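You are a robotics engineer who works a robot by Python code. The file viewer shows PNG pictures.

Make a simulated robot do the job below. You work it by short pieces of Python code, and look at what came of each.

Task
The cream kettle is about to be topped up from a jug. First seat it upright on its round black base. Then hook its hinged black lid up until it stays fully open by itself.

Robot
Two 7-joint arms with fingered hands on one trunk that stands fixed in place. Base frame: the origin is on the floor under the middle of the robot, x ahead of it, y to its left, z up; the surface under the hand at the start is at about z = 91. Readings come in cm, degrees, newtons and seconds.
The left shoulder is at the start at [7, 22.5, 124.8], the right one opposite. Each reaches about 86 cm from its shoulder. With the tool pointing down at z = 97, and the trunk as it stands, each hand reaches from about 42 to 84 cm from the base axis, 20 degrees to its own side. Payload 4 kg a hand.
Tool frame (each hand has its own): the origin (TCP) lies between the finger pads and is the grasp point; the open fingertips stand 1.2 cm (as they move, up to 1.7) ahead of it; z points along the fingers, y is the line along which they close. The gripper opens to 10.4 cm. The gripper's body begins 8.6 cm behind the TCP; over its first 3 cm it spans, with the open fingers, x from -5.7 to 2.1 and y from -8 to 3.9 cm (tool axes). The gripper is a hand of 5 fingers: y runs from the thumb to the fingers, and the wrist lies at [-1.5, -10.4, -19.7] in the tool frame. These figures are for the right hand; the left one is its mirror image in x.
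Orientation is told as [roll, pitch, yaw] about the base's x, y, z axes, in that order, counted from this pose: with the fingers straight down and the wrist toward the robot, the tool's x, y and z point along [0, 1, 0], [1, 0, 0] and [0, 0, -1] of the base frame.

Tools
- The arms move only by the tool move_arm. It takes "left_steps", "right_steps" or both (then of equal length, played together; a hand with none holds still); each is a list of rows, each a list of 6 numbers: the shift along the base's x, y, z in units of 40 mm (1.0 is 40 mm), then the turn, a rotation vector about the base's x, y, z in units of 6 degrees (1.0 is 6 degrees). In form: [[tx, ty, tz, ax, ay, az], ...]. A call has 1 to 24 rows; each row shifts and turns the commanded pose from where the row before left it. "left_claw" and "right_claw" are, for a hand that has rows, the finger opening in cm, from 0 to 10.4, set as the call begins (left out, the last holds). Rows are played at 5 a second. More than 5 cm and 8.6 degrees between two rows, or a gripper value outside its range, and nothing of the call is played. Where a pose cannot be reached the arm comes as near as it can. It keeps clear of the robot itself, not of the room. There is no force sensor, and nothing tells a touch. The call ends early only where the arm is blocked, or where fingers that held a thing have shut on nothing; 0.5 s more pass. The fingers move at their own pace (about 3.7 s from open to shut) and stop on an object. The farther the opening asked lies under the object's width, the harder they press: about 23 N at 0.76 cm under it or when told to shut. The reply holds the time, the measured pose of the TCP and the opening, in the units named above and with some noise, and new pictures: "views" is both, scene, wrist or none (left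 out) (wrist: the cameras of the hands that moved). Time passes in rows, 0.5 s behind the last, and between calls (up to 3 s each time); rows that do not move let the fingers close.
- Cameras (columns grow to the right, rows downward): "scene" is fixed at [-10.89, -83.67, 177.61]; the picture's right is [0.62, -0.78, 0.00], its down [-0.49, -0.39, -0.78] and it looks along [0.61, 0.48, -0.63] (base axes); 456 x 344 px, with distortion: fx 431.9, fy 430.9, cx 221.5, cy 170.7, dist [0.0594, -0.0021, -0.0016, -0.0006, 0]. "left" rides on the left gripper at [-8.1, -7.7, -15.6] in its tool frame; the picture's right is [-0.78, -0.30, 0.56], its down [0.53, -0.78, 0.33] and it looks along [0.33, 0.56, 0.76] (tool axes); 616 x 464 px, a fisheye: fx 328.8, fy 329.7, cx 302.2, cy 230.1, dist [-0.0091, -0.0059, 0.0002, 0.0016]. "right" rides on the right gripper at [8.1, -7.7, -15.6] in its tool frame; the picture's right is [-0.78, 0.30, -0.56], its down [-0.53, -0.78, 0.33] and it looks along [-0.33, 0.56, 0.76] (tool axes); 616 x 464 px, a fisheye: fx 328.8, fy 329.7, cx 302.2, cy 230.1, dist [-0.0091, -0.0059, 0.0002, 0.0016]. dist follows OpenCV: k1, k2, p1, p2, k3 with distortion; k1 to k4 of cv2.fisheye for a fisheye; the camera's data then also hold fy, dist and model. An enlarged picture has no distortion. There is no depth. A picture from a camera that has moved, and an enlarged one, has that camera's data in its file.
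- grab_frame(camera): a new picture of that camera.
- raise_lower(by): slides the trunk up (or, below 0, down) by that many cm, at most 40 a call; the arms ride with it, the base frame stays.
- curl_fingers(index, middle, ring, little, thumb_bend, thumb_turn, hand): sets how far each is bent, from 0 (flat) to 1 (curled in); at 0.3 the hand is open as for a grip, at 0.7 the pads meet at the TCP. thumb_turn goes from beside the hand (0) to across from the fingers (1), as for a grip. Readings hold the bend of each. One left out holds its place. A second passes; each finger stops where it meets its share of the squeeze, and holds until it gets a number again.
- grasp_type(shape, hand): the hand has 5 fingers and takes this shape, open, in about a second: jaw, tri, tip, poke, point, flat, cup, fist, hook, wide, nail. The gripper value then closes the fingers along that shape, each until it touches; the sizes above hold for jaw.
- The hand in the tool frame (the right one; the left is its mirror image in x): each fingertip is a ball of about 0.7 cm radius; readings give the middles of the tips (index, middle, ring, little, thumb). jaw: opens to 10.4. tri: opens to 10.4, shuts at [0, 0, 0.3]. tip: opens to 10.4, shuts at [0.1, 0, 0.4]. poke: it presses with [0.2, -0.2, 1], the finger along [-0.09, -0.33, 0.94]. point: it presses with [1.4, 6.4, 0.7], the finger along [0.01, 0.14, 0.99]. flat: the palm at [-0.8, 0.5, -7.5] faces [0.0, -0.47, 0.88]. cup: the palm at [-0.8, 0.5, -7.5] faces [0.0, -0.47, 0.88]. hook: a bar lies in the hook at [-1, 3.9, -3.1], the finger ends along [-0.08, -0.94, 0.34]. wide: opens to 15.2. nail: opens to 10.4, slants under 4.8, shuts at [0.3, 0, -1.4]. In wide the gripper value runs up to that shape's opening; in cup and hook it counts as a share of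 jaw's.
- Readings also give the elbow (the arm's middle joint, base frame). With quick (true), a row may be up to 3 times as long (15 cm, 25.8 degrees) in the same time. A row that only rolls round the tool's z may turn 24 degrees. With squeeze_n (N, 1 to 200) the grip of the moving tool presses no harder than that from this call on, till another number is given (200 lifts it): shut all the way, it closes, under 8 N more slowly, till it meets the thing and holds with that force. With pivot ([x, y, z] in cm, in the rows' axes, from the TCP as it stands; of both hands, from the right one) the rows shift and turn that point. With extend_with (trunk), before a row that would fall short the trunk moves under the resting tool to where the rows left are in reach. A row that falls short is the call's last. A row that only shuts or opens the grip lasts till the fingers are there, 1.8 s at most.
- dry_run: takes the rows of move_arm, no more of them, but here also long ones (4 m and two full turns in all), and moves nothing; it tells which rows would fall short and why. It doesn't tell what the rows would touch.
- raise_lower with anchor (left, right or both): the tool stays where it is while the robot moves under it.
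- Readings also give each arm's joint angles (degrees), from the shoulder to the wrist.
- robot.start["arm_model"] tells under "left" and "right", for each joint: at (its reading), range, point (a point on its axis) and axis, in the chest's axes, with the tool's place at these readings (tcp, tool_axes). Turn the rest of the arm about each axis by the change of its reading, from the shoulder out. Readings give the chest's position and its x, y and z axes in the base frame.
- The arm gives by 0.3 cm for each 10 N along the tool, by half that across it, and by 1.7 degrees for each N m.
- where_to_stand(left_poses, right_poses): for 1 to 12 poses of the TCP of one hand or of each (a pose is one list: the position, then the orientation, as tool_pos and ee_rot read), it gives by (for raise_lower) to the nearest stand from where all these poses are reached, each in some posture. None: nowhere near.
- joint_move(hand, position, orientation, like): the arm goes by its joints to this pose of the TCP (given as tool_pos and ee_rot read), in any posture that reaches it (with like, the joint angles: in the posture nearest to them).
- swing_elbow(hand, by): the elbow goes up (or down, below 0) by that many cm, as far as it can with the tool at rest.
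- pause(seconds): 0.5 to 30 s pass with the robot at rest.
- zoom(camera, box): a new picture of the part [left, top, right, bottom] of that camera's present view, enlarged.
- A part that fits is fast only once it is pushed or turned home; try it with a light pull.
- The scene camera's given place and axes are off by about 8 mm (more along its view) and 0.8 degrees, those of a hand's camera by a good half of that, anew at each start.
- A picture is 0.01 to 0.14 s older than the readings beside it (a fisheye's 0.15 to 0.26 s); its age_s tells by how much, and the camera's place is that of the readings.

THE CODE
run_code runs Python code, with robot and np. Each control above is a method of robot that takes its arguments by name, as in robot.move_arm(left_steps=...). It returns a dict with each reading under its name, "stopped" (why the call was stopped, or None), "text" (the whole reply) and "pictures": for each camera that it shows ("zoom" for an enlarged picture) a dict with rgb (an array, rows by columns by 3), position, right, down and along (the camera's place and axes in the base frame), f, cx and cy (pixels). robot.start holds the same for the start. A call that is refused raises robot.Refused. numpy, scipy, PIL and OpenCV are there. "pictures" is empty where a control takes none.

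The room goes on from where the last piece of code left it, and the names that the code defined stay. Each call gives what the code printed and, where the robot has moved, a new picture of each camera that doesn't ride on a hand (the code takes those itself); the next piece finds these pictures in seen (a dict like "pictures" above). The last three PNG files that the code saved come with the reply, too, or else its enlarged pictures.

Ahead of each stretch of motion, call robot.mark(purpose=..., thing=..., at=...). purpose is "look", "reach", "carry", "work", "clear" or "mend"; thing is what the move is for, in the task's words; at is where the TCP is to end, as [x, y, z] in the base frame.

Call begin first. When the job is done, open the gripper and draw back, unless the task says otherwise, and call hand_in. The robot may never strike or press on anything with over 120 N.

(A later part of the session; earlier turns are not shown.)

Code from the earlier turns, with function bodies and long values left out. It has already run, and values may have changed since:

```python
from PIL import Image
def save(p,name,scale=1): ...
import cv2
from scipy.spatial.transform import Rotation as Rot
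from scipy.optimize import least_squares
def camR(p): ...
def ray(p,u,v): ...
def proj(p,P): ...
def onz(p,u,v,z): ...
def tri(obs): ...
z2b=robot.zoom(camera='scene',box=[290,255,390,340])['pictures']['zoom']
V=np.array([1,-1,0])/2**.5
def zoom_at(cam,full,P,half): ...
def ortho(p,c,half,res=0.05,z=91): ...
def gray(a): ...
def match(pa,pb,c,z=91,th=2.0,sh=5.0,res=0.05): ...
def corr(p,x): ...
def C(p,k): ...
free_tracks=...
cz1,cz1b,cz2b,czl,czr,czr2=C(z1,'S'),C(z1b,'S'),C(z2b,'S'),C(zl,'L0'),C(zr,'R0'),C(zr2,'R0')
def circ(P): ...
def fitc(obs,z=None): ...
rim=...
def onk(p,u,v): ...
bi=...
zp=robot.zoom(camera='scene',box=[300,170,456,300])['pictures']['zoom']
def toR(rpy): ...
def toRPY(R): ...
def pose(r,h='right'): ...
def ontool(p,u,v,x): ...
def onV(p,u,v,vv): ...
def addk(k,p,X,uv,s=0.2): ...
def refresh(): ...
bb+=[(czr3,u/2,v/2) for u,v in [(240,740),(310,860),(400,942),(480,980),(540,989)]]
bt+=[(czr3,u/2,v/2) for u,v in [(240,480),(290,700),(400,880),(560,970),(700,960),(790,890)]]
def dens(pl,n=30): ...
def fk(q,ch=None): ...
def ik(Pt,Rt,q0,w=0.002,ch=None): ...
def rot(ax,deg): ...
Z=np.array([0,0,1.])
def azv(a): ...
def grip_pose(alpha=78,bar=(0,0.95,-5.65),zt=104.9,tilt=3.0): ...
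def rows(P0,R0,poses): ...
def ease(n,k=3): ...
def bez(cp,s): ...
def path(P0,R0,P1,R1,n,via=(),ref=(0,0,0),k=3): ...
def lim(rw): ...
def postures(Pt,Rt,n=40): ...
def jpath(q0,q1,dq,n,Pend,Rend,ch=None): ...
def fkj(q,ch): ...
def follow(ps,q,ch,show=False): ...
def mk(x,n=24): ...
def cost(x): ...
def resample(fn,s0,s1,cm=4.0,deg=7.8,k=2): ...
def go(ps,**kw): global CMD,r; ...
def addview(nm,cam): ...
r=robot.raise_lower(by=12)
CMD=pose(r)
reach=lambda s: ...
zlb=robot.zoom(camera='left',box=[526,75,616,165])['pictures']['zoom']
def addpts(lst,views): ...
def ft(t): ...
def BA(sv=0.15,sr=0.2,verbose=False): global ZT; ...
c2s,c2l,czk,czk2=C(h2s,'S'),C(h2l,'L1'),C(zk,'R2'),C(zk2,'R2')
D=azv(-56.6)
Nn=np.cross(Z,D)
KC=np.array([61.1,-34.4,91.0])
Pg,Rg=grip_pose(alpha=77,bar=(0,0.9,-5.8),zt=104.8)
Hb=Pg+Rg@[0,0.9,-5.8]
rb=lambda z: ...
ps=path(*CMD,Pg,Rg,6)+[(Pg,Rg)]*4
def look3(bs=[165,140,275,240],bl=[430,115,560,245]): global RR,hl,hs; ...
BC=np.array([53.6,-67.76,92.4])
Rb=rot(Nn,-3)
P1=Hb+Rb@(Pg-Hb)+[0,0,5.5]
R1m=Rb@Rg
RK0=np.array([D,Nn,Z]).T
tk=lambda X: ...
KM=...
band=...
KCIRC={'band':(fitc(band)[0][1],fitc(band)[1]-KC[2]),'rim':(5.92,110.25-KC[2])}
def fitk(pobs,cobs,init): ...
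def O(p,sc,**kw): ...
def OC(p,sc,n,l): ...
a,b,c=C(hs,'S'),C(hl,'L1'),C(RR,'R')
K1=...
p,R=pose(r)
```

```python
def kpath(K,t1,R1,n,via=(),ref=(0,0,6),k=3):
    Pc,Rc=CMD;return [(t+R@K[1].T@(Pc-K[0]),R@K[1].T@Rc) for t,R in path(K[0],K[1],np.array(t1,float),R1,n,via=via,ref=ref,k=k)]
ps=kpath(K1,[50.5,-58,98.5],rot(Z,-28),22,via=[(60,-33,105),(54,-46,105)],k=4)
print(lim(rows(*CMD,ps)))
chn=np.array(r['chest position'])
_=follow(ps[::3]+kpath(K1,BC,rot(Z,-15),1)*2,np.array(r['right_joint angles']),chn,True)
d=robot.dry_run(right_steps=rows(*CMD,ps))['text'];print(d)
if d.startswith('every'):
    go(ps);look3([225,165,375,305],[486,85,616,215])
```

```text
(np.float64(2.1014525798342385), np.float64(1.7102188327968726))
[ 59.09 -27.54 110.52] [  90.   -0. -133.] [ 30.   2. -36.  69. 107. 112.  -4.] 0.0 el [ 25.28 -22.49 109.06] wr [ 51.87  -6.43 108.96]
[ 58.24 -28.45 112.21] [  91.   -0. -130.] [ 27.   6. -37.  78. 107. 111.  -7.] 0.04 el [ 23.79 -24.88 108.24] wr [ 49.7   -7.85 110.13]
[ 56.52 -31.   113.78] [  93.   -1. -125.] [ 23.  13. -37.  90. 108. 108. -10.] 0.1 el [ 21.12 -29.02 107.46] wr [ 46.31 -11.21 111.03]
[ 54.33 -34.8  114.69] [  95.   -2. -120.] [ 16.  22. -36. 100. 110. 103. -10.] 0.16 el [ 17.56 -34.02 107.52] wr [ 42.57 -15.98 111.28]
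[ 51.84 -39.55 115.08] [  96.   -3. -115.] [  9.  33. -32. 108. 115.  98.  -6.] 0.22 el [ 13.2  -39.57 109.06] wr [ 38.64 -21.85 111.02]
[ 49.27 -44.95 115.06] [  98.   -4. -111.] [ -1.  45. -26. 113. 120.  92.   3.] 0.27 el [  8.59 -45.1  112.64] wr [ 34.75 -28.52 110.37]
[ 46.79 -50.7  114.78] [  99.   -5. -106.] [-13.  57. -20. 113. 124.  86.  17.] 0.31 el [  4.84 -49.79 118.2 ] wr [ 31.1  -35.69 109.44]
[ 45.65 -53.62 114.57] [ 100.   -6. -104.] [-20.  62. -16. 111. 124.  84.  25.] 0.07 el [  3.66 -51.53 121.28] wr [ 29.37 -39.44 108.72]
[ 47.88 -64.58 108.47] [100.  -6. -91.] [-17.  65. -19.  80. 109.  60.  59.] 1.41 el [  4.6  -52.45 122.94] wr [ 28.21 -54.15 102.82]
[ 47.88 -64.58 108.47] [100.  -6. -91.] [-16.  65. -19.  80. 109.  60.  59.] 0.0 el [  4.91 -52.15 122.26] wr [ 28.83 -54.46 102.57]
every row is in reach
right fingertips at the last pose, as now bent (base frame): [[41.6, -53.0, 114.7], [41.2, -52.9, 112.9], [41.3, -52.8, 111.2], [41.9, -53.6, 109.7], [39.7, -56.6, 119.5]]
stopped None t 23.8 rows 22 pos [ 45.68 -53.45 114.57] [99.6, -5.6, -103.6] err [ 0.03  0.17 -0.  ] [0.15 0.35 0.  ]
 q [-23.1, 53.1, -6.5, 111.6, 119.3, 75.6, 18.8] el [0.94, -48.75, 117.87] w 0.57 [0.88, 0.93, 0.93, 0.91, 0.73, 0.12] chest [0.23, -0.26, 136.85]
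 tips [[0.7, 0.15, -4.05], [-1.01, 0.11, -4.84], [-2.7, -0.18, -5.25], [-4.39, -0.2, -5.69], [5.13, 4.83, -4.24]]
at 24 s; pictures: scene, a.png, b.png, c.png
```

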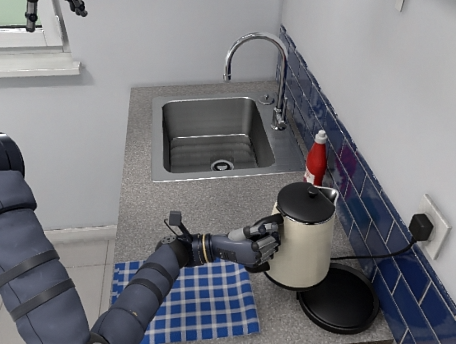

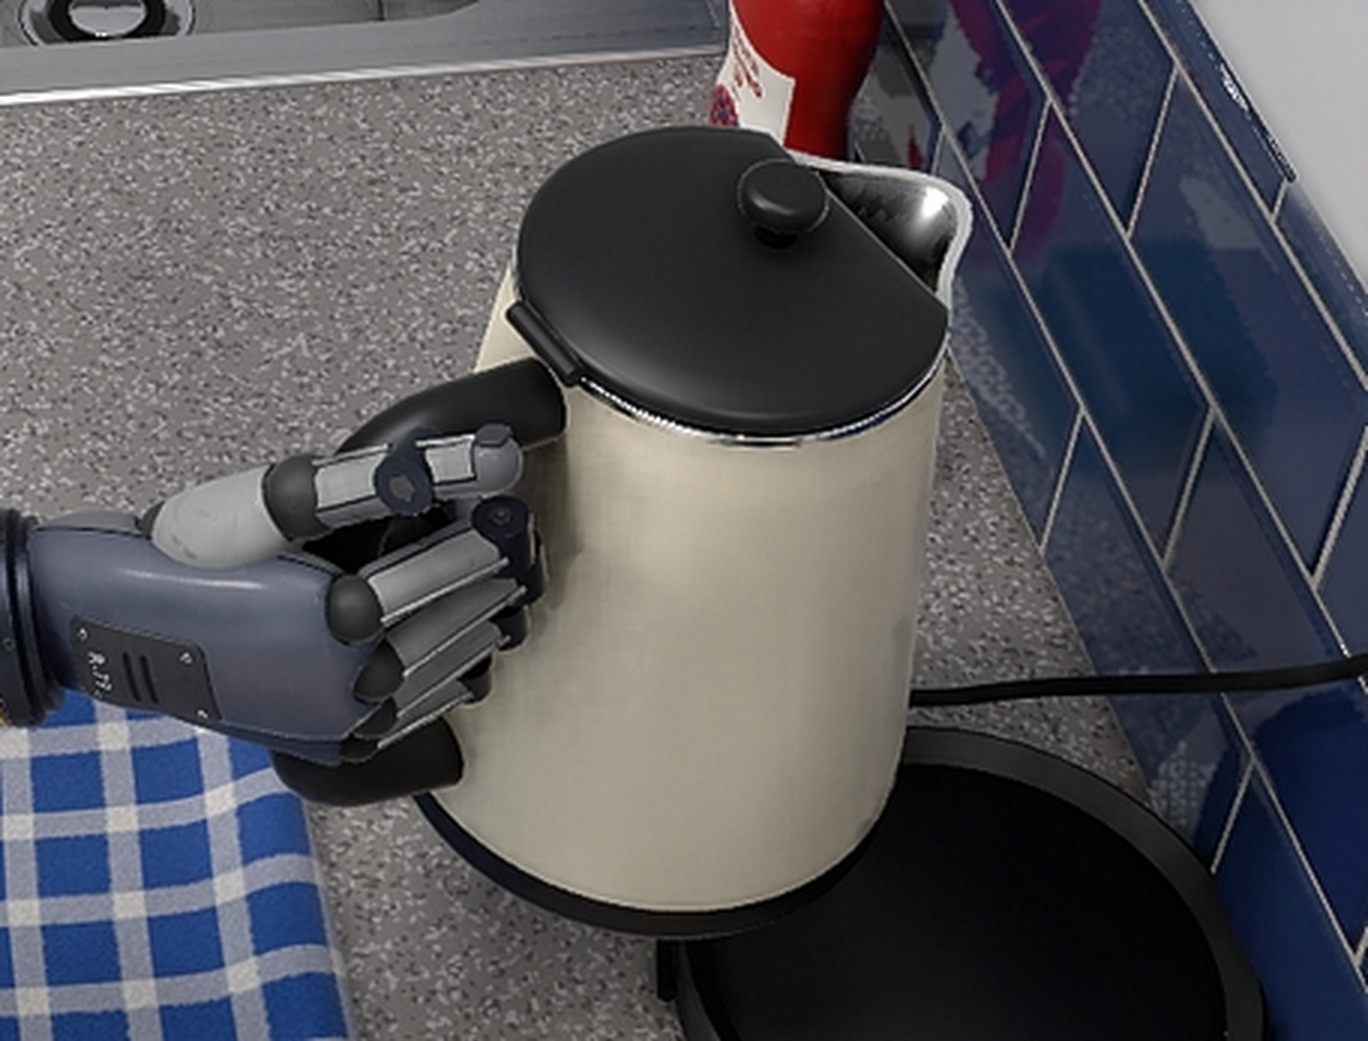

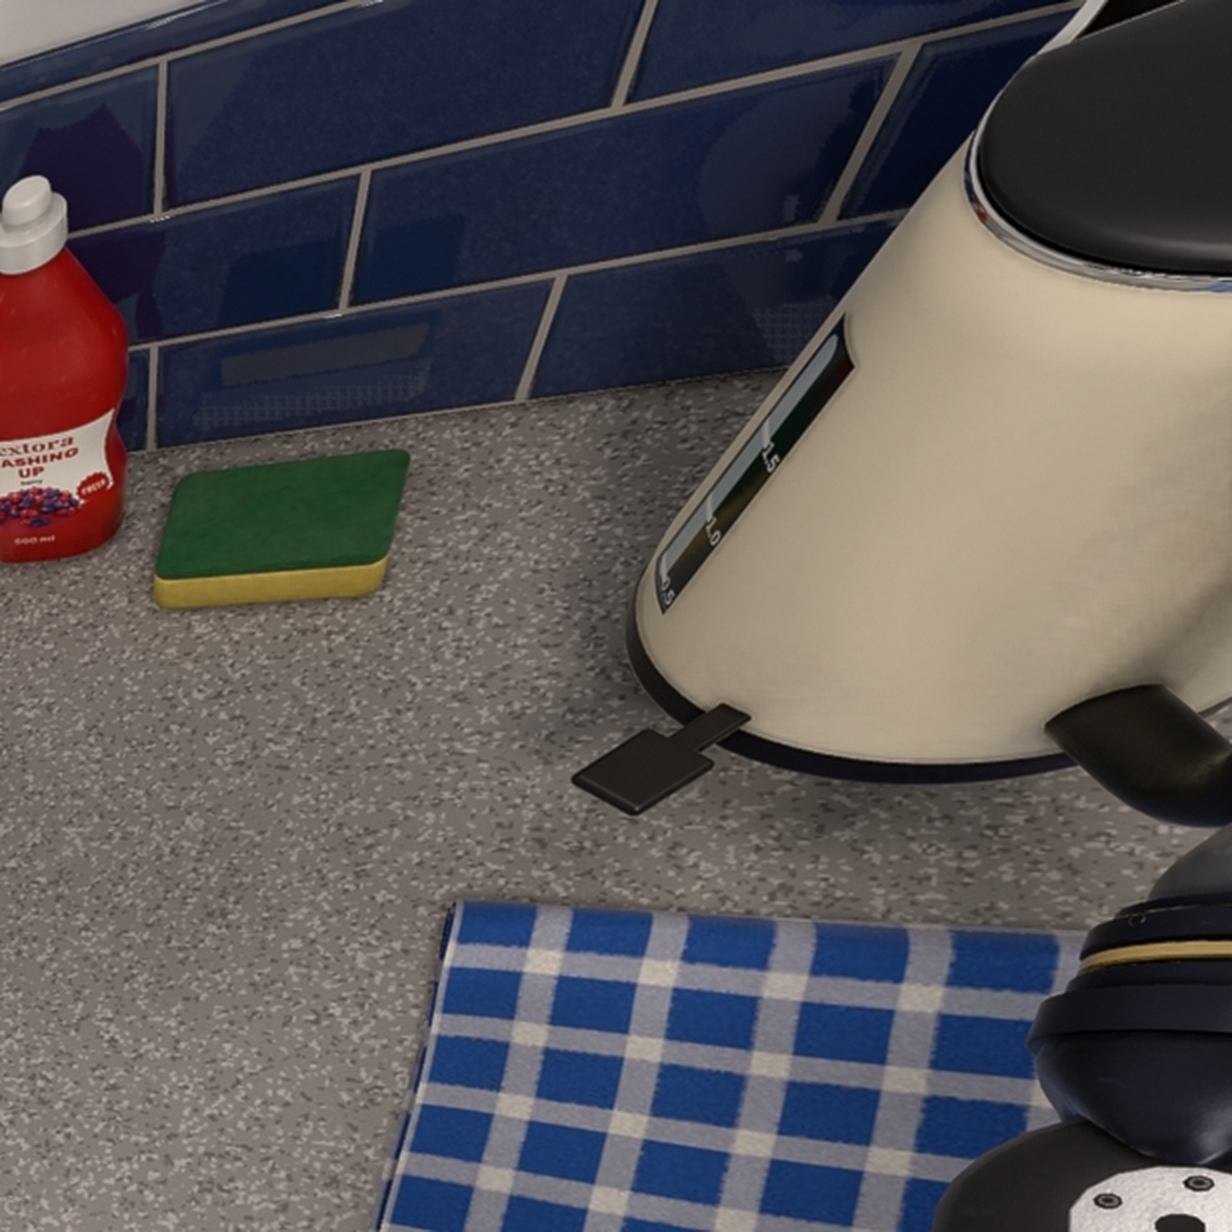

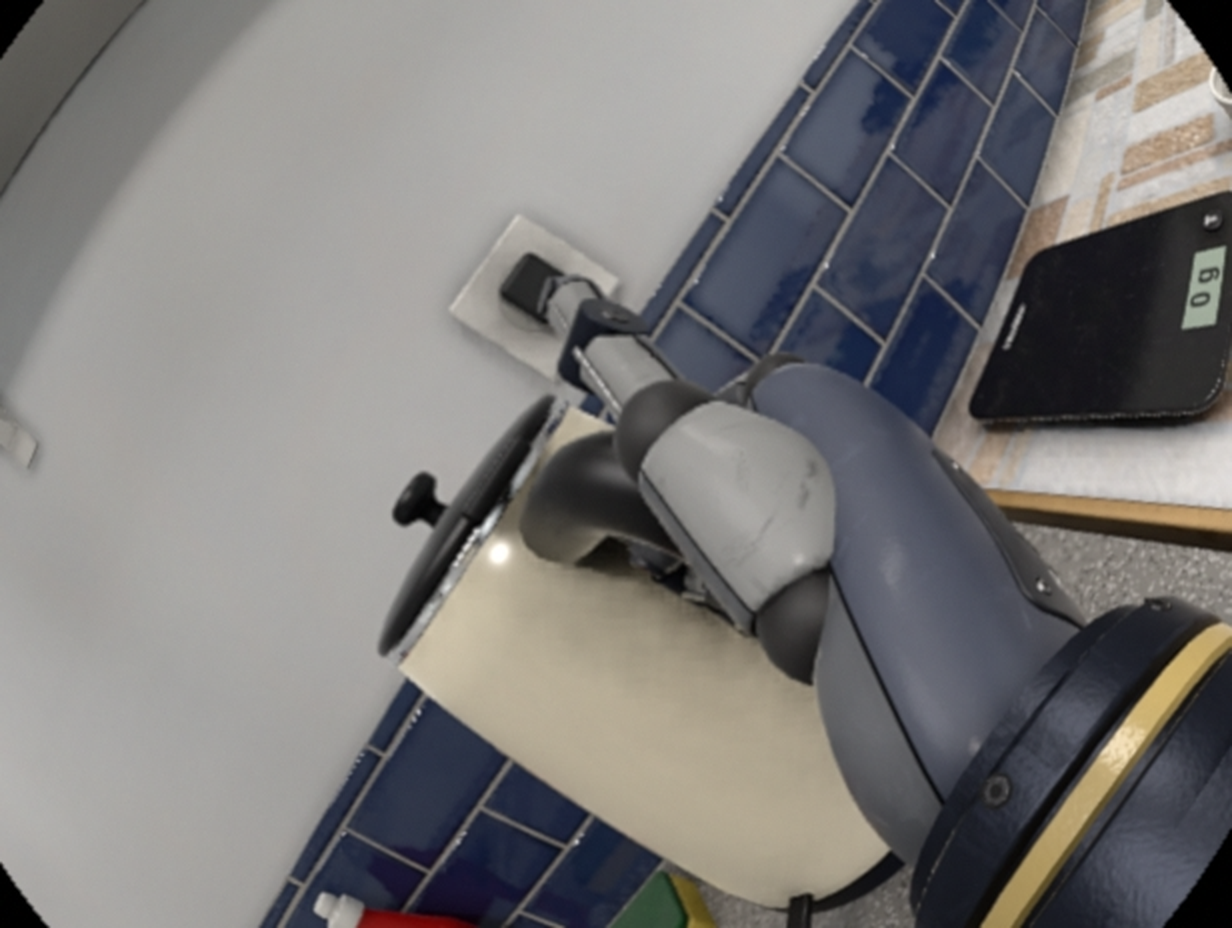

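```python
a,b,c=C(hs,'S'),C(hl,'L1'),C(RR,'R')
ob2=(O(a,3,hr=(571,376),hl=(515,311),knob=(784,197),spout=(966,197),cr=(948,308),cl=(767,133))+O(b,2,lever=(643,768))+O(c,2,knob=(414,499)),
  OC(a,3,'band',[(440,805),(510,866),(600,900),(700,911),(790,891),(860,843)])+OC(b,2,'band',[(637,620),(660,675),(770,741),(860,762),(960,764),(1050,754)])+OC(a,3,'rim',[(650,426),(780,447),(900,415)])+OC(b,2,'rim',[(968,195),(1020,255),(1120,286),(1220,293)]))
K2=fitk(*ob2,(np.array([50.5,-58,98.5]),rot(Z,-28)))
p,R=pose(r);print('in tool',R.T@(K2[0]-p),R.T@K2[1])
for h,x_ in ((7.3,-12.65),(12.3,-12.35),(15.3,-12.1),(17.1,-11.07),(17.9,-9.6)): print(R.T@(K2[0]+K2[1]@[x_,0,h]-p))
# the same fit on the start pictures, as a check of the model
K0=fitk(O(cz1b,3,hr=(472,343),hl=(485,242),knob=(916,210),spout=(1305,355),cr=(1081,480),cl=(1088,185))+O(c2l,2,lever=(95,687))+O(czk,2,knob=(349,463)),[('band',*o) for o in band[:10]]+[('rim',*o) for o in rim],(KC,RK0))
clb=C(zlb,'L1')
bt2=bt+[(clb,u/1.5,v/1.5) for u,v in [(470,505),(560,612),(650,636),(750,643),(850,637),(915,626),(520,418),(690,329),(770,311)]]
print(fitc(bt2));bb2=bb+[(clb,u/1.5,v/1.5) for u,v in [(460,570),(500,620),(770,673),(850,664),(915,651)]];print(fitc(bb2,ZT))
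bi2=bi+[(clb,u/1.5,v/1.5) for u,v in [(690,362),(770,338),(850,327),(915,327)]]+[(czr2,u/1.5,v/1.5) for u,v in [(450,325),(530,372),(590,445),(612,492)]];print(fitc(bi2))
```

```text
kettle [ 50.34 -56.64  98.5 ] ypr [-23.87   1.33   1.36] tilt 1.9 lowest 98.25 rms 0.109 max 0.29
in tool [-16.84   0.43   2.51] [[-0.2   0.09  0.97]
 [ 0.18 -0.98  0.12]
 [ 0.96  0.2   0.18]]
[-7.14 -0.88 -8.33]
[-2.33 -0.2  -7.12]
[ 0.55  0.22 -6.33]
[ 2.09  0.62 -5.01]
[ 2.57  0.98 -3.45]
kettle [ 60.88 -34.26  90.99] ypr [-56.94   0.6   -0.23] tilt 0.6 lowest 90.91 rms 0.087 max 0.32
((array([ 53.62, -67.77]), np.float64(9.06075550555815), np.float64(0.12145524668482169)), np.float64(93.19999999999976))
((array([ 53.6 , -67.75]), np.float64(8.94964221885382), np.float64(0.07327110018066987)), np.float64(90.97598382202628))
((array([ 53.54, -67.69]), np.float64(7.965499873204379), np.float64(0.08625622747030888)), np.float64(92.5499999999998))
at 24 s; pictures: none, as the robot has not moved
```

```python
KCn=np.array([60.92,-34.29,91.0]);RKn=rot(Z,-57.0)
KM={k:RKn.T@(KC+RK0@v-KCn) for k,v in KM.items()};print(KM);KC,RK0=KCn,RKn
KCIRC['rim']=(5.85,19.3)
K2=fitk(*ob2,K2)
ps=kpath(K2,[53.58,-67.73,94.3],rot(Z,-15),12,via=[(52.8,-65.5,104)],k=3);print(lim(rows(*CMD,ps)))
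robot.mark(purpose='carry',thing='cream kettle',at=[float(v) for v in ps[-1][0]-[0,0,2]])
d=robot.dry_run(right_steps=rows(*CMD,ps))['text'];print(d)
if d.startswith('every'):
    go(ps);look3([265,200,425,340],[516,85,616,185])
```

```text
{'hr': array([-5.89, -1.35, 19.89]), 'hl': array([-5.95,  1.47, 19.94]), 'knob': array([ 1.5 ,  0.11, 22.2 ]), 'spout': array([ 8.27, -0.06, 19.67]), 'cr': array([ 4.57, -3.85, 19.93]), 'cl': array([ 4.51,  4.26, 19.92]), 'lever': array([-5.38,  9.81,  2.3 ])}
kettle [ 50.35 -56.68  98.44] ypr [-23.99   0.98   1.32] tilt 1.6 lowest 98.22 rms 0.103 max 0.31
(np.float64(1.6413328313853361), np.float64(0.9146979637344812))
every row is in reach
right fingertips at the last pose, as now bent (base frame): [[44.1, -64.8, 110.4], [43.7, -64.9, 108.6], [43.7, -64.8, 106.8], [43.5, -65.0, 105.1], [42.8, -68.7, 115.3]]
stopped None t 27.3 rows 12 pos [ 48.38 -64.92 110.38] [100.4, -7.3, -94.9] err [0.1  0.09 0.08] [-0.13  0.32 -0.22]
 q [-19.0, 59.9, -8.3, 83.6, 109.0, 57.0, 48.7] el [3.24, -50.89, 120.34] w 0.54 [0.88, 0.93, 0.93, 0.91, 0.73, 0.12] chest [0.21, -0.26, 136.79]
 tips [[0.69, 0.12, -4.06], [-0.98, 0.07, -4.83], [-2.63, -0.36, -5.32], [-4.39, -0.2, -5.69], [5.05, 4.85, -4.09]]
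at 27 s; pictures: scene, a.png, b.png, c.png
```

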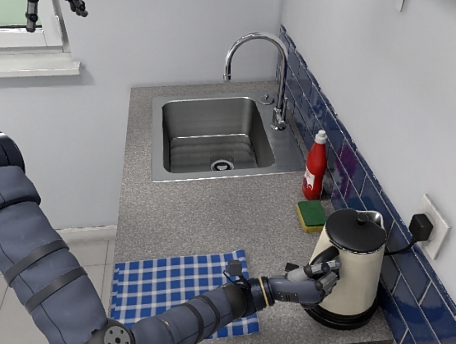

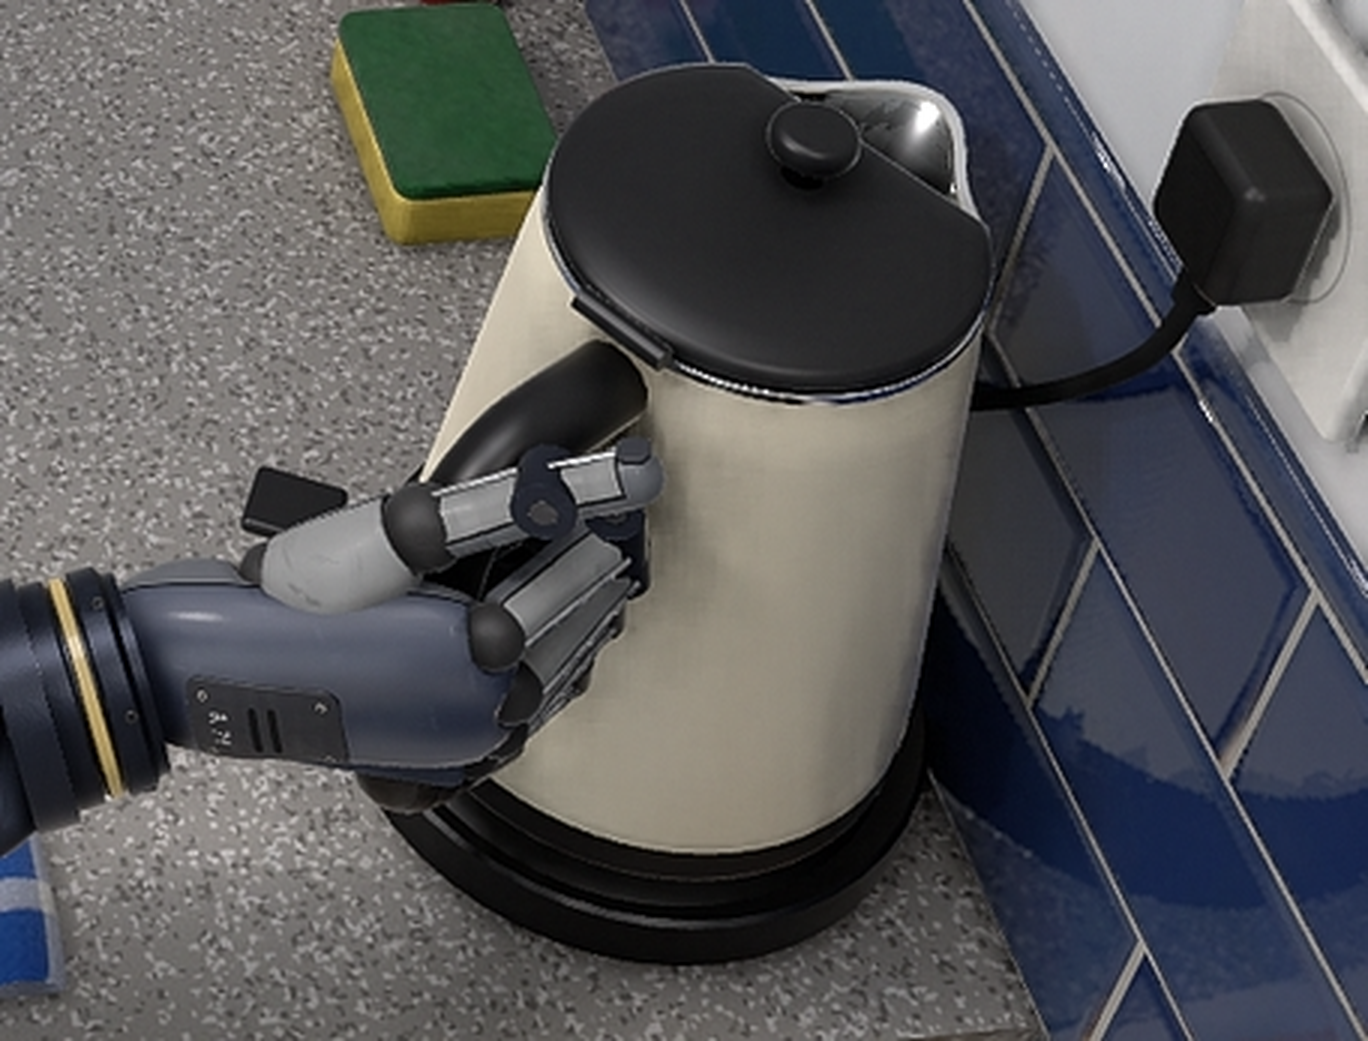

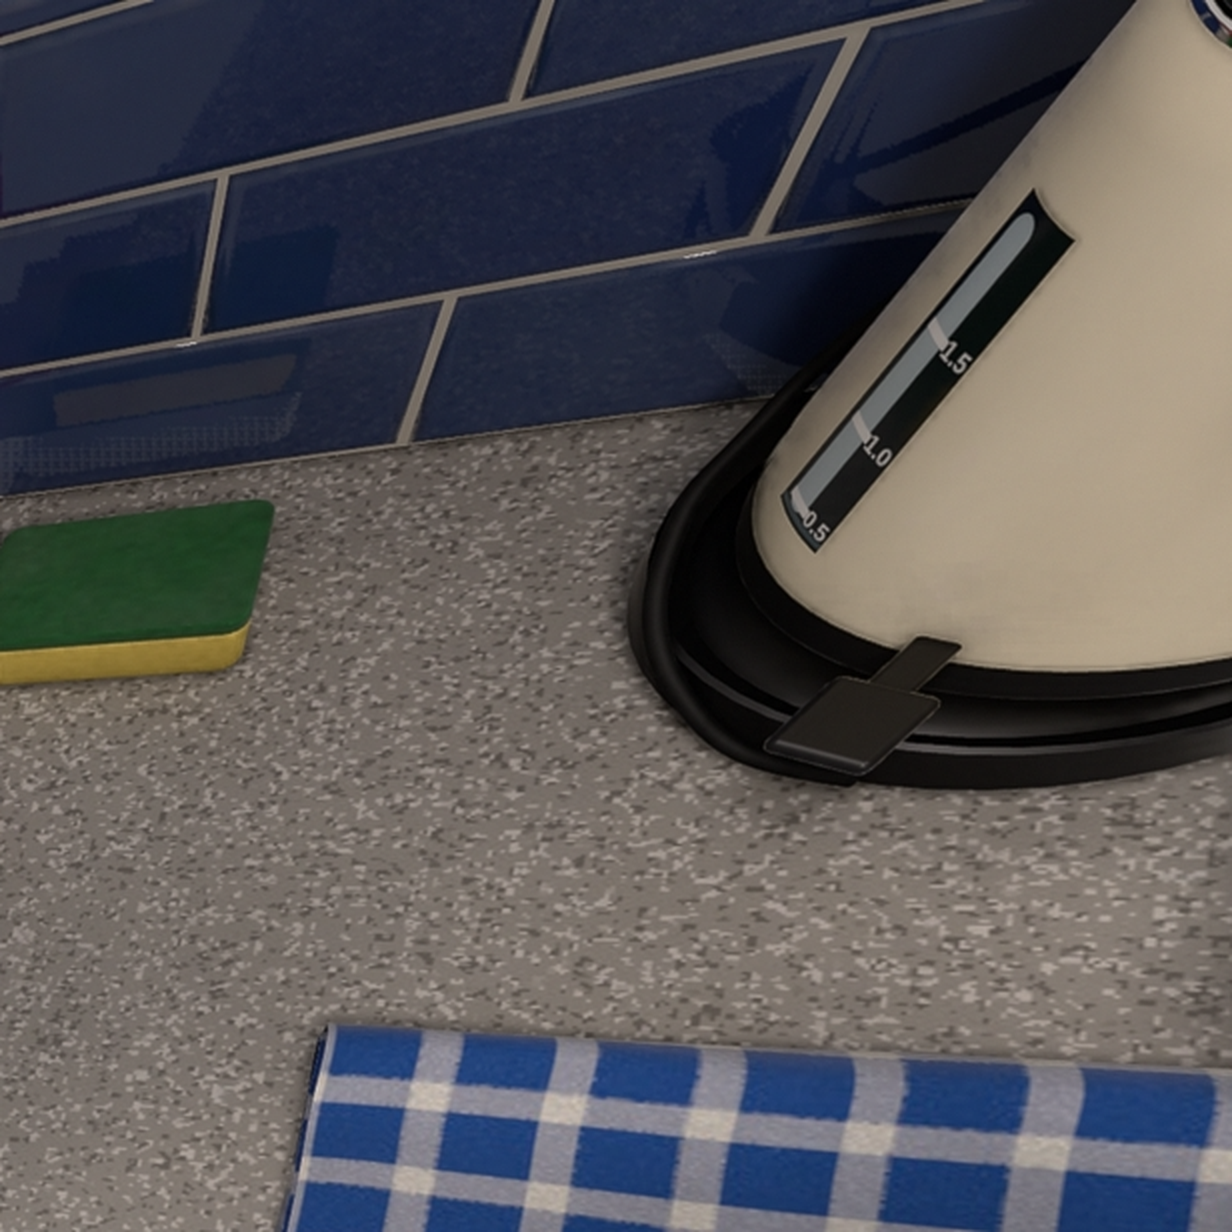

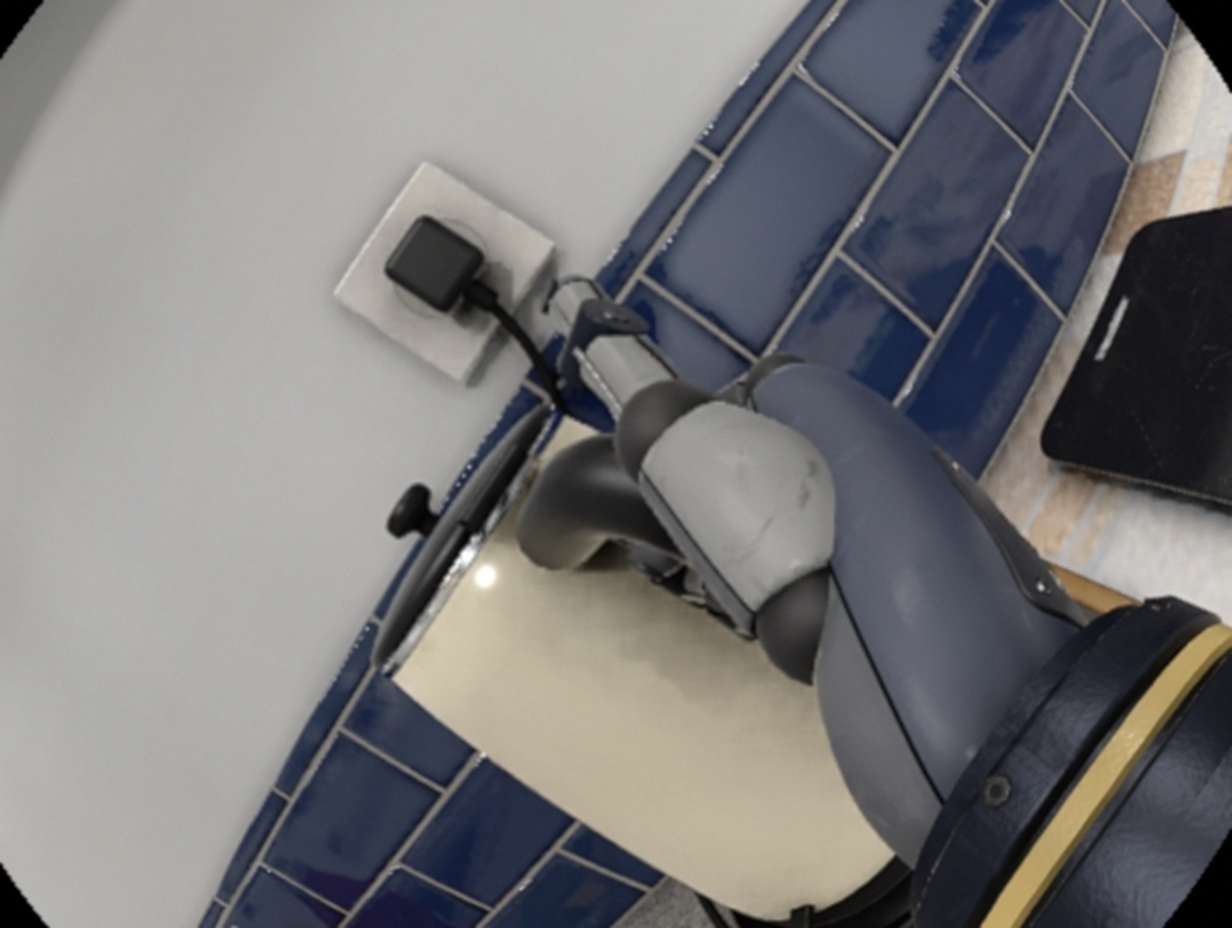

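```python
a,b,c=C(hs,'S'),C(hl,'L1'),C(RR,'R')
ob3=(O(a,3,hr=(665,359),hl=(579,301),knob=(814,138),spout=(946,96),cr=(980,220),cl=(746,66))+O(b,2,lever=(853,721))+O(c,2,knob=(409,510)),
  OC(a,3,'band',[(500,787),(560,825),(640,850),(720,855),(800,840),(860,803)])+OC(b,2,'band',[(752,520),(785,590),(870,640),(980,667),(1080,671),(1200,659)])+OC(a,3,'rim',[(548,255),(720,393),(830,405),(940,378)]))
K3=fitk(*ob3,(np.array([53.5,-67.7,94.3]),rot(Z,-15)))
print('band',fitc([o[1:] for o in ob3[1][:12]]))
nb=[(a,u/3,v/3) for u,v in [(400,835),(480,910),(580,953),(680,966),(780,950),(850,908)]]+[(b,u/2,v/2) for u,v in [(630,630),(900,787),(1000,790),(1100,782),(1220,762)]]
print('base',fitc(nb,ZT),np.linalg.norm(np.array([onz(*o,ZT)[:2] for o in nb])-[53.6,-67.75],axis=1))
```

```text
kettle [ 53.69 -67.14  94.2 ] ypr [-12.13   0.29   0.71] tilt 0.8 lowest 94.10 rms 0.129 max 0.38
band ((array([ 54.01, -67.29]), np.float64(7.835983943586768), np.float64(0.028598277744221922)), np.float64(95.64999999999962))
base ((array([ 54.35, -66.92]), np.float64(9.053664007492781), np.float64(0.08191126054321295)), np.float64(90.97598382202628)) [ 8.52  8.35  8.06  7.9   7.97  8.1  10.18  9.4   9.14  8.92  8.83]
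at 27 s; pictures: none, as the robot has not moved
```

```python
def rewarp(src,dst,z=91):
    H,W=dst['rgb'].shape[:2];uv=np.array([[0,0],[W,0],[W,H],[0,H]],np.float32)
    s=np.array([proj(src,onz(dst,u,v,z))[0] for u,v in uv],np.float32)
    return cv2.warpPerspective(src['rgb'].astype(np.uint8),cv2.getPerspectiveTransform(s,uv),(W,H))
gam=lambda im:(255*(im/255.)**0.55).astype(np.uint8)
n2=robot.zoom(camera='scene',box=[290,255,390,340])['pictures']['zoom']
Image.fromarray(gam(np.hstack([z2b['rgb'],n2['rgb']]))).resize((1824,694),Image.LANCZOS).save('a.png')
n3=robot.zoom(camera='left',box=[556,95,616,170])['pictures']['zoom']
Image.fromarray(gam(np.hstack([rewarp(clb,C(n3,'L1')),n3['rgb']]))).resize((1848,924),Image.LANCZOS).save('b.png')
n4=robot.zoom(camera='scene',box=[300,170,456,300])['pictures']['zoom']
Image.fromarray(gam(np.hstack([zp['rgb'],n4['rgb']]))).resize((1824,694),Image.LANCZOS).save('c.png')
```

```text
at 27 s; pictures: a.png, b.png, c.png
```

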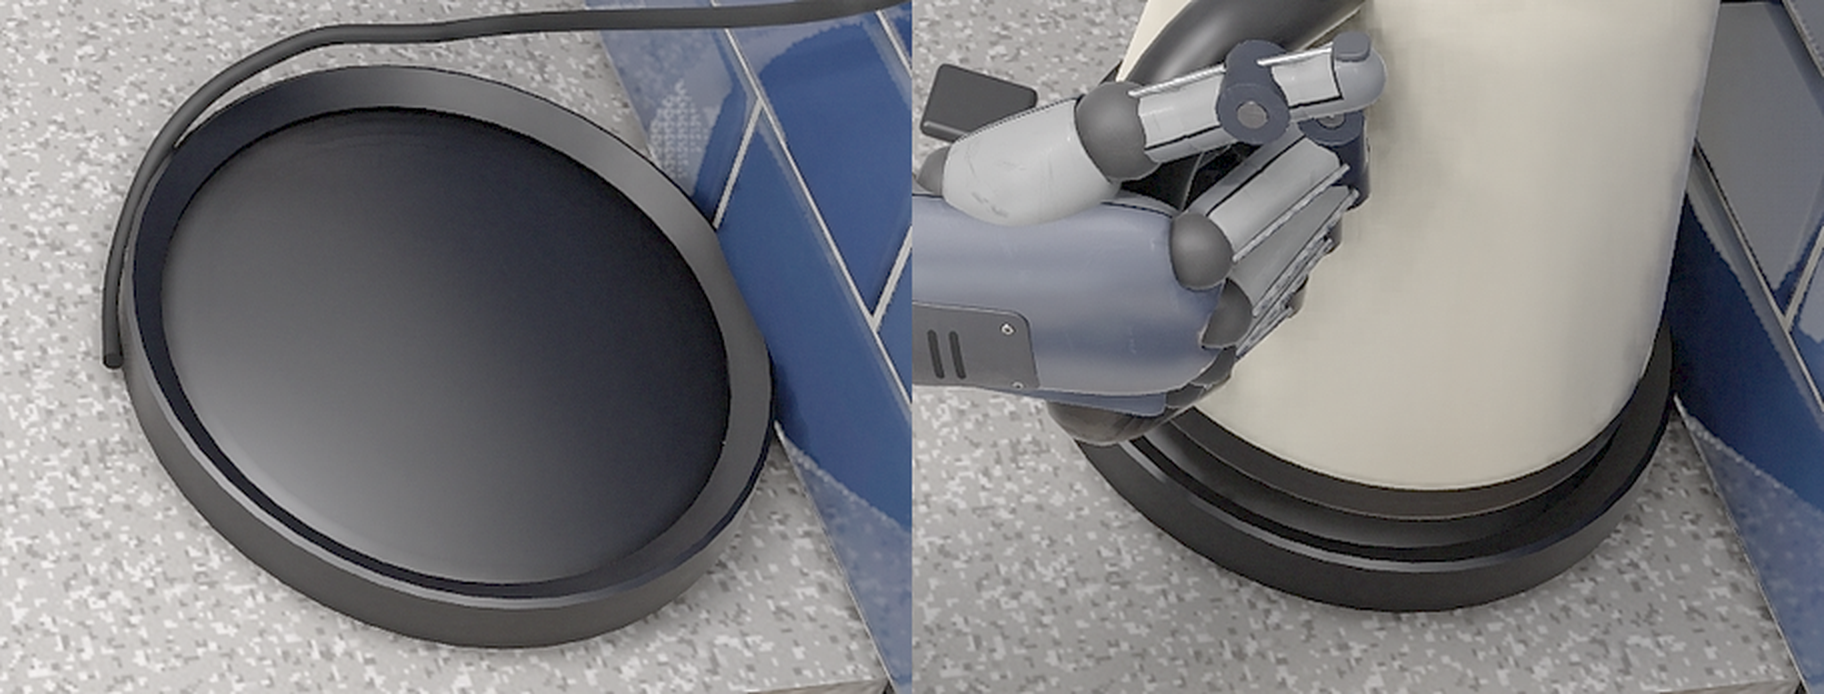

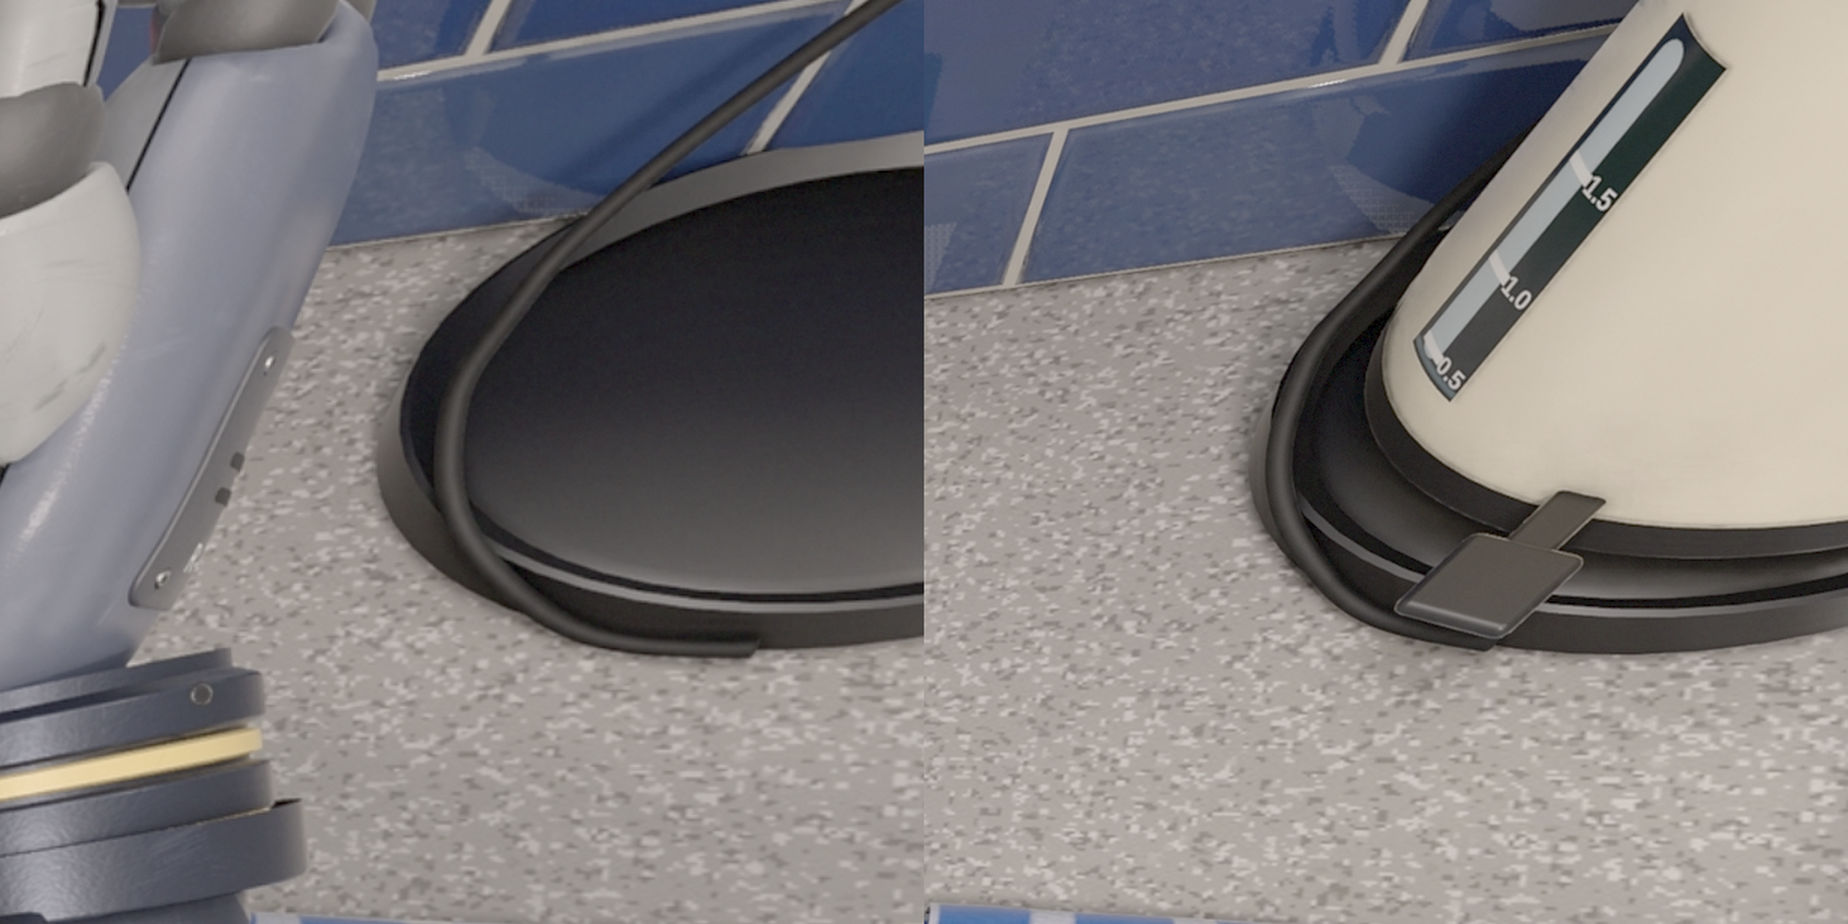

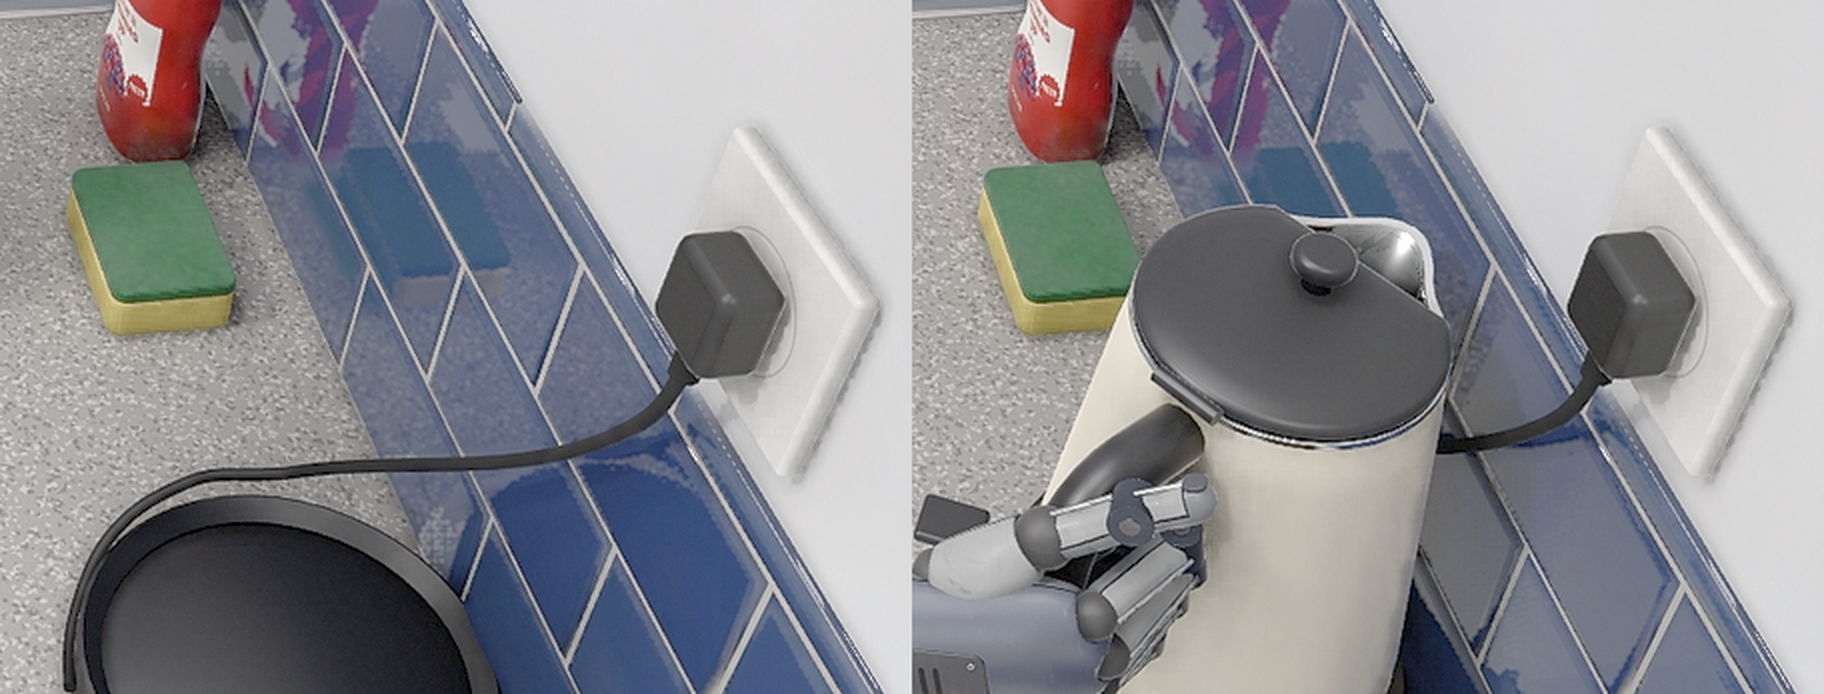

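```python
cn2,cn3=C(n2,'S'),C(n3,'L1')
nb2=[(cn2,(u-912)/2,v/2) for u,v in [(1090,465),(1170,545),(1280,594),(1410,612),(1520,593),(1600,543)]]+[(cn3,(u-924)/1.5,v/1.5) for u,v in [(1251,480),(1530,651),(1620,655),(1720,650),(1840,634)]]
print('bottom',fitc(nb2,ZT))
nt=[(cn2,(u-912)/2,v/2) for u,v in [(1120,447),(1220,522),(1330,562),(1430,571),(1540,550)]]+[(cn3,(u-924)/1.5,v/1.5) for u,v in [(1310,522),(1390,576),(1570,611),(1700,612),(1840,591)]]
print('top',fitc(nt,93.2))
def fixr(obs,z,rad):
    Pp_=np.array([onz(*o,z)[:2] for o in obs]);s=least_squares(lambda c:np.linalg.norm(Pp_-c,axis=1)-rad,[54,-67]);return s.x,s.fun
print(fixr(nb2,ZT,8.95),fixr(nt,93.2,9.04))
kb=[(cn2,(u-912)/2,v/2) for u,v in [(1210,420),(1310,471),(1440,491),(1550,468),(1615,418)]]+[(cn3,(u-924)/1.5,v/1.5) for u,v in [(1383,365),(1415,440),(1500,492),(1640,523),(1750,527),(1840,519)]]
print('band',fitc(kb),fixr(kb,95.7,7.7))
e0=onz(cn3,755/1.5,646/1.5,91.5)[:2]-[53.6,-67.75];e1=onz(cn3,(1492-924)/1.5,642/1.5,91.5)[:2]-fixr(nb2,ZT,8.95)[0]
print('cord end az',np.degrees(np.arctan2(e0[1],e0[0])),np.degrees(np.arctan2(e1[1],e1[0])))
for u,v in [(1282,450),(1325,330),(1400,255),(1450,200),(1500,155)]:
    o,d=ray(cn3,(u-924)/1.5,v/1.5);print((u,v),[(z,round(float(onz(cn3,(u-924)/1.5,v/1.5,z)@V),1),round(float(np.linalg.norm(onz(cn3,(u-924)/1.5,v/1.5,z)[:2]-K3[0][:2])),1)) for z in (93,94,95,96,98,100)])
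zc=robot.zoom(camera='right',box=[320,384,480,464])['pictures']['zoom'];Image.fromarray(gam(zc['rgb'])).resize((1100,1100)).save('a.png')
```

```text
bottom ((array([ 54.37, -66.91]), np.float64(9.078320548051142), np.float64(0.07745718244639872)), np.float64(90.97598382202628))
top ((array([ 54.6 , -66.96]), np.float64(9.291395869674451), np.float64(0.06417450681569917)), 93.2)
(array([ 54.24, -66.89]), array([-0.15,  0.05, -0.04, -0.04,  0.08,  0.18,  0.18,  0.05,  0.01,  0.02,  0.16])) (array([ 54.31, -66.85]), array([-0.04,  0.05,  0.08,  0.09,  0.16,  0.16,  0.23, -0.01, -0.05, -0.18]))
band ((array([ 53.97, -67.25]), np.float64(7.889222959203846), np.float64(0.023587320301616404)), np.float64(95.79999999999961)) (array([ 53.85, -67.21]), array([-0.03, -0.01,  0.04,  0.17,  0.2 ,  0.17,  0.14,  0.07,  0.02,  0.04,  0.02]))
cord end az 131.8536956187723 115.22242049179667
(1282, 450) [(93, 84.0, 9.5), (94, 83.2, 9.8), (95, 82.4, 10.2), (96, 81.7, 10.6), (98, 80.1, 11.6), (100, 78.5, 12.7)]
(1325, 330) [(93, 89.0, 9.5), (94, 88.1, 9.4), (95, 87.3, 9.4), (96, 86.4, 9.4), (98, 84.7, 9.8), (100, 83.0, 10.4)]
(1400, 255) [(93, 91.9, 9.8), (94, 91.0, 9.4), (95, 90.1, 9.1), (96, 89.2, 8.8), (98, 87.4, 8.6), (100, 85.6, 8.8)]
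(1450, 200) [(93, 94.0, 10.7), (94, 93.1, 10.1), (95, 92.1, 9.6), (96, 91.2, 9.2), (98, 89.3, 8.5), (100, 87.5, 8.3)]
(1500, 155) [(93, 95.7, 11.6), (94, 94.7, 10.9), (95, 93.7, 10.2), (96, 92.8, 9.6), (98, 90.9, 8.6), (100, 89.0, 8.0)]
at 27 s; pictures: a.png
```

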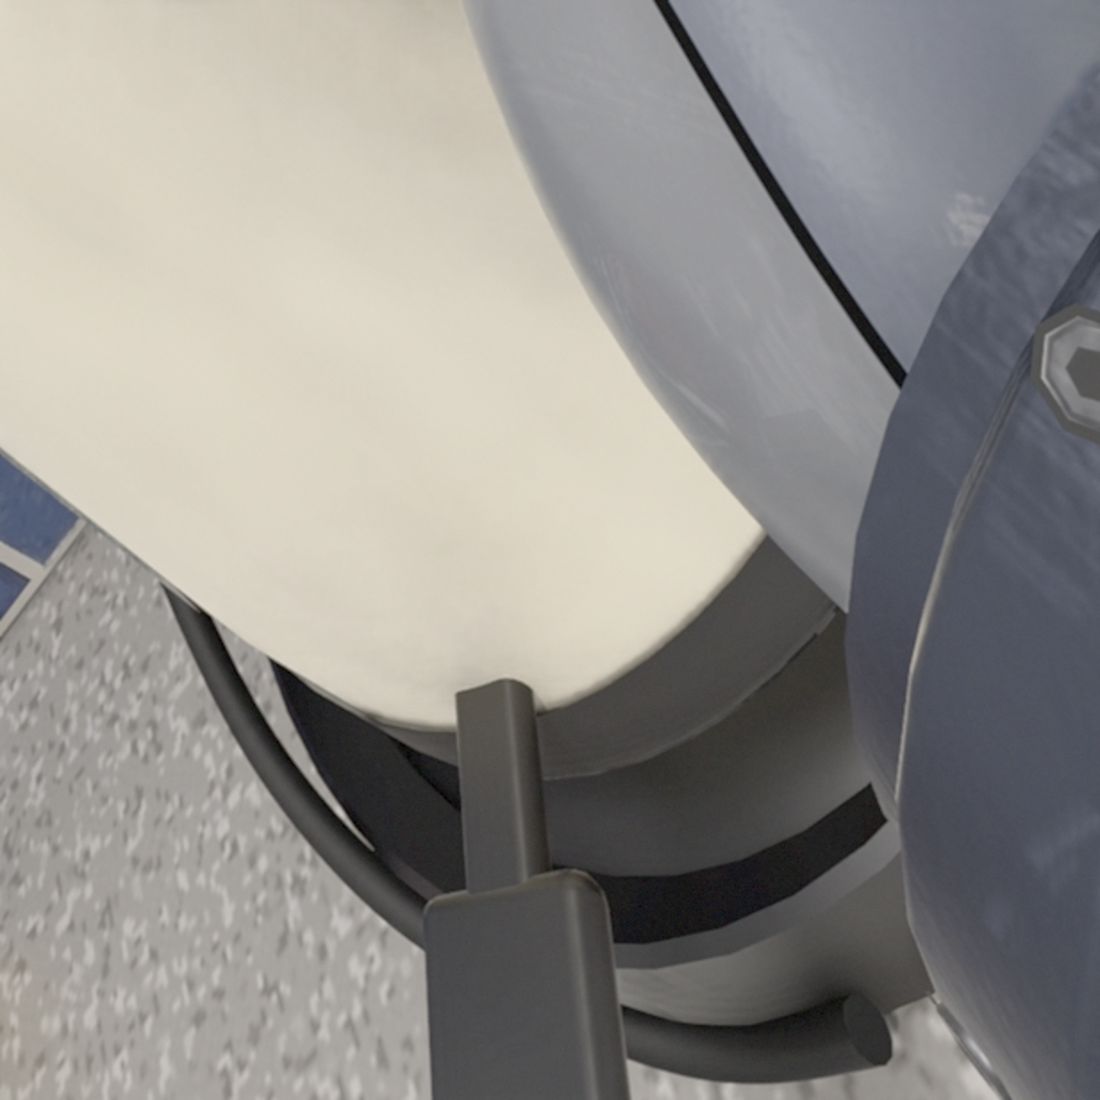

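```python
K3b=(np.array([53.82,-67.2,94.2]),K3[1])
ps=kpath(K3b,[54.15,-66.95,92.2],rot(Z,-12.1),8,via=[(54.1,-67.0,99.4)],k=2)
robot.mark(purpose='carry',thing='cream kettle',at=[float(v) for v in ps[-1][0]])
go(ps)
def lookb():
    global n2,n3,zc,hs,RR
    n2=robot.zoom(camera='scene',box=[290,255,390,340])['pictures']['zoom'];n3=robot.zoom(camera='left',box=[556,95,616,170])['pictures']['zoom'];zc=robot.zoom(camera='right',box=[320,384,480,464])['pictures']['zoom']
    hs=robot.zoom(camera='scene',box=[265,200,425,340])['pictures']['zoom'];RR=robot.grab_frame(camera='right')['pictures']['right']
    Image.fromarray(gam(hs['rgb'])).resize((1368,1041),Image.LANCZOS).save('a.png')
    Image.fromarray(gam(np.hstack([n3['rgb'],zc['rgb']]))).resize((1848,924),Image.LANCZOS).save('b.png');save(RR,'c.png',2)
lookb()
```

```text
stopped None t 29.3 rows 8 pos [ 48.55 -64.31 108.57] [100.8, -8.0, -94.6] err [-0.02  0.24  0.31] [-0.11  0.12  0.1 ]
 q [-15.2, 57.0, -11.3, 79.4, 104.3, 56.7, 51.2] el [3.99, -49.95, 118.64] w 0.54 [0.88, 0.93, 0.93, 0.91, 0.73, 0.12] chest [0.05, -0.2, 136.75]
 tips [[0.69, 0.12, -4.06], [-0.98, 0.07, -4.83], [-2.63, -0.36, -5.32], [-4.39, -0.2, -5.69], [5.05, 4.85, -4.09]]
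at 29 s; pictures: scene, a.png, b.png, c.png
```

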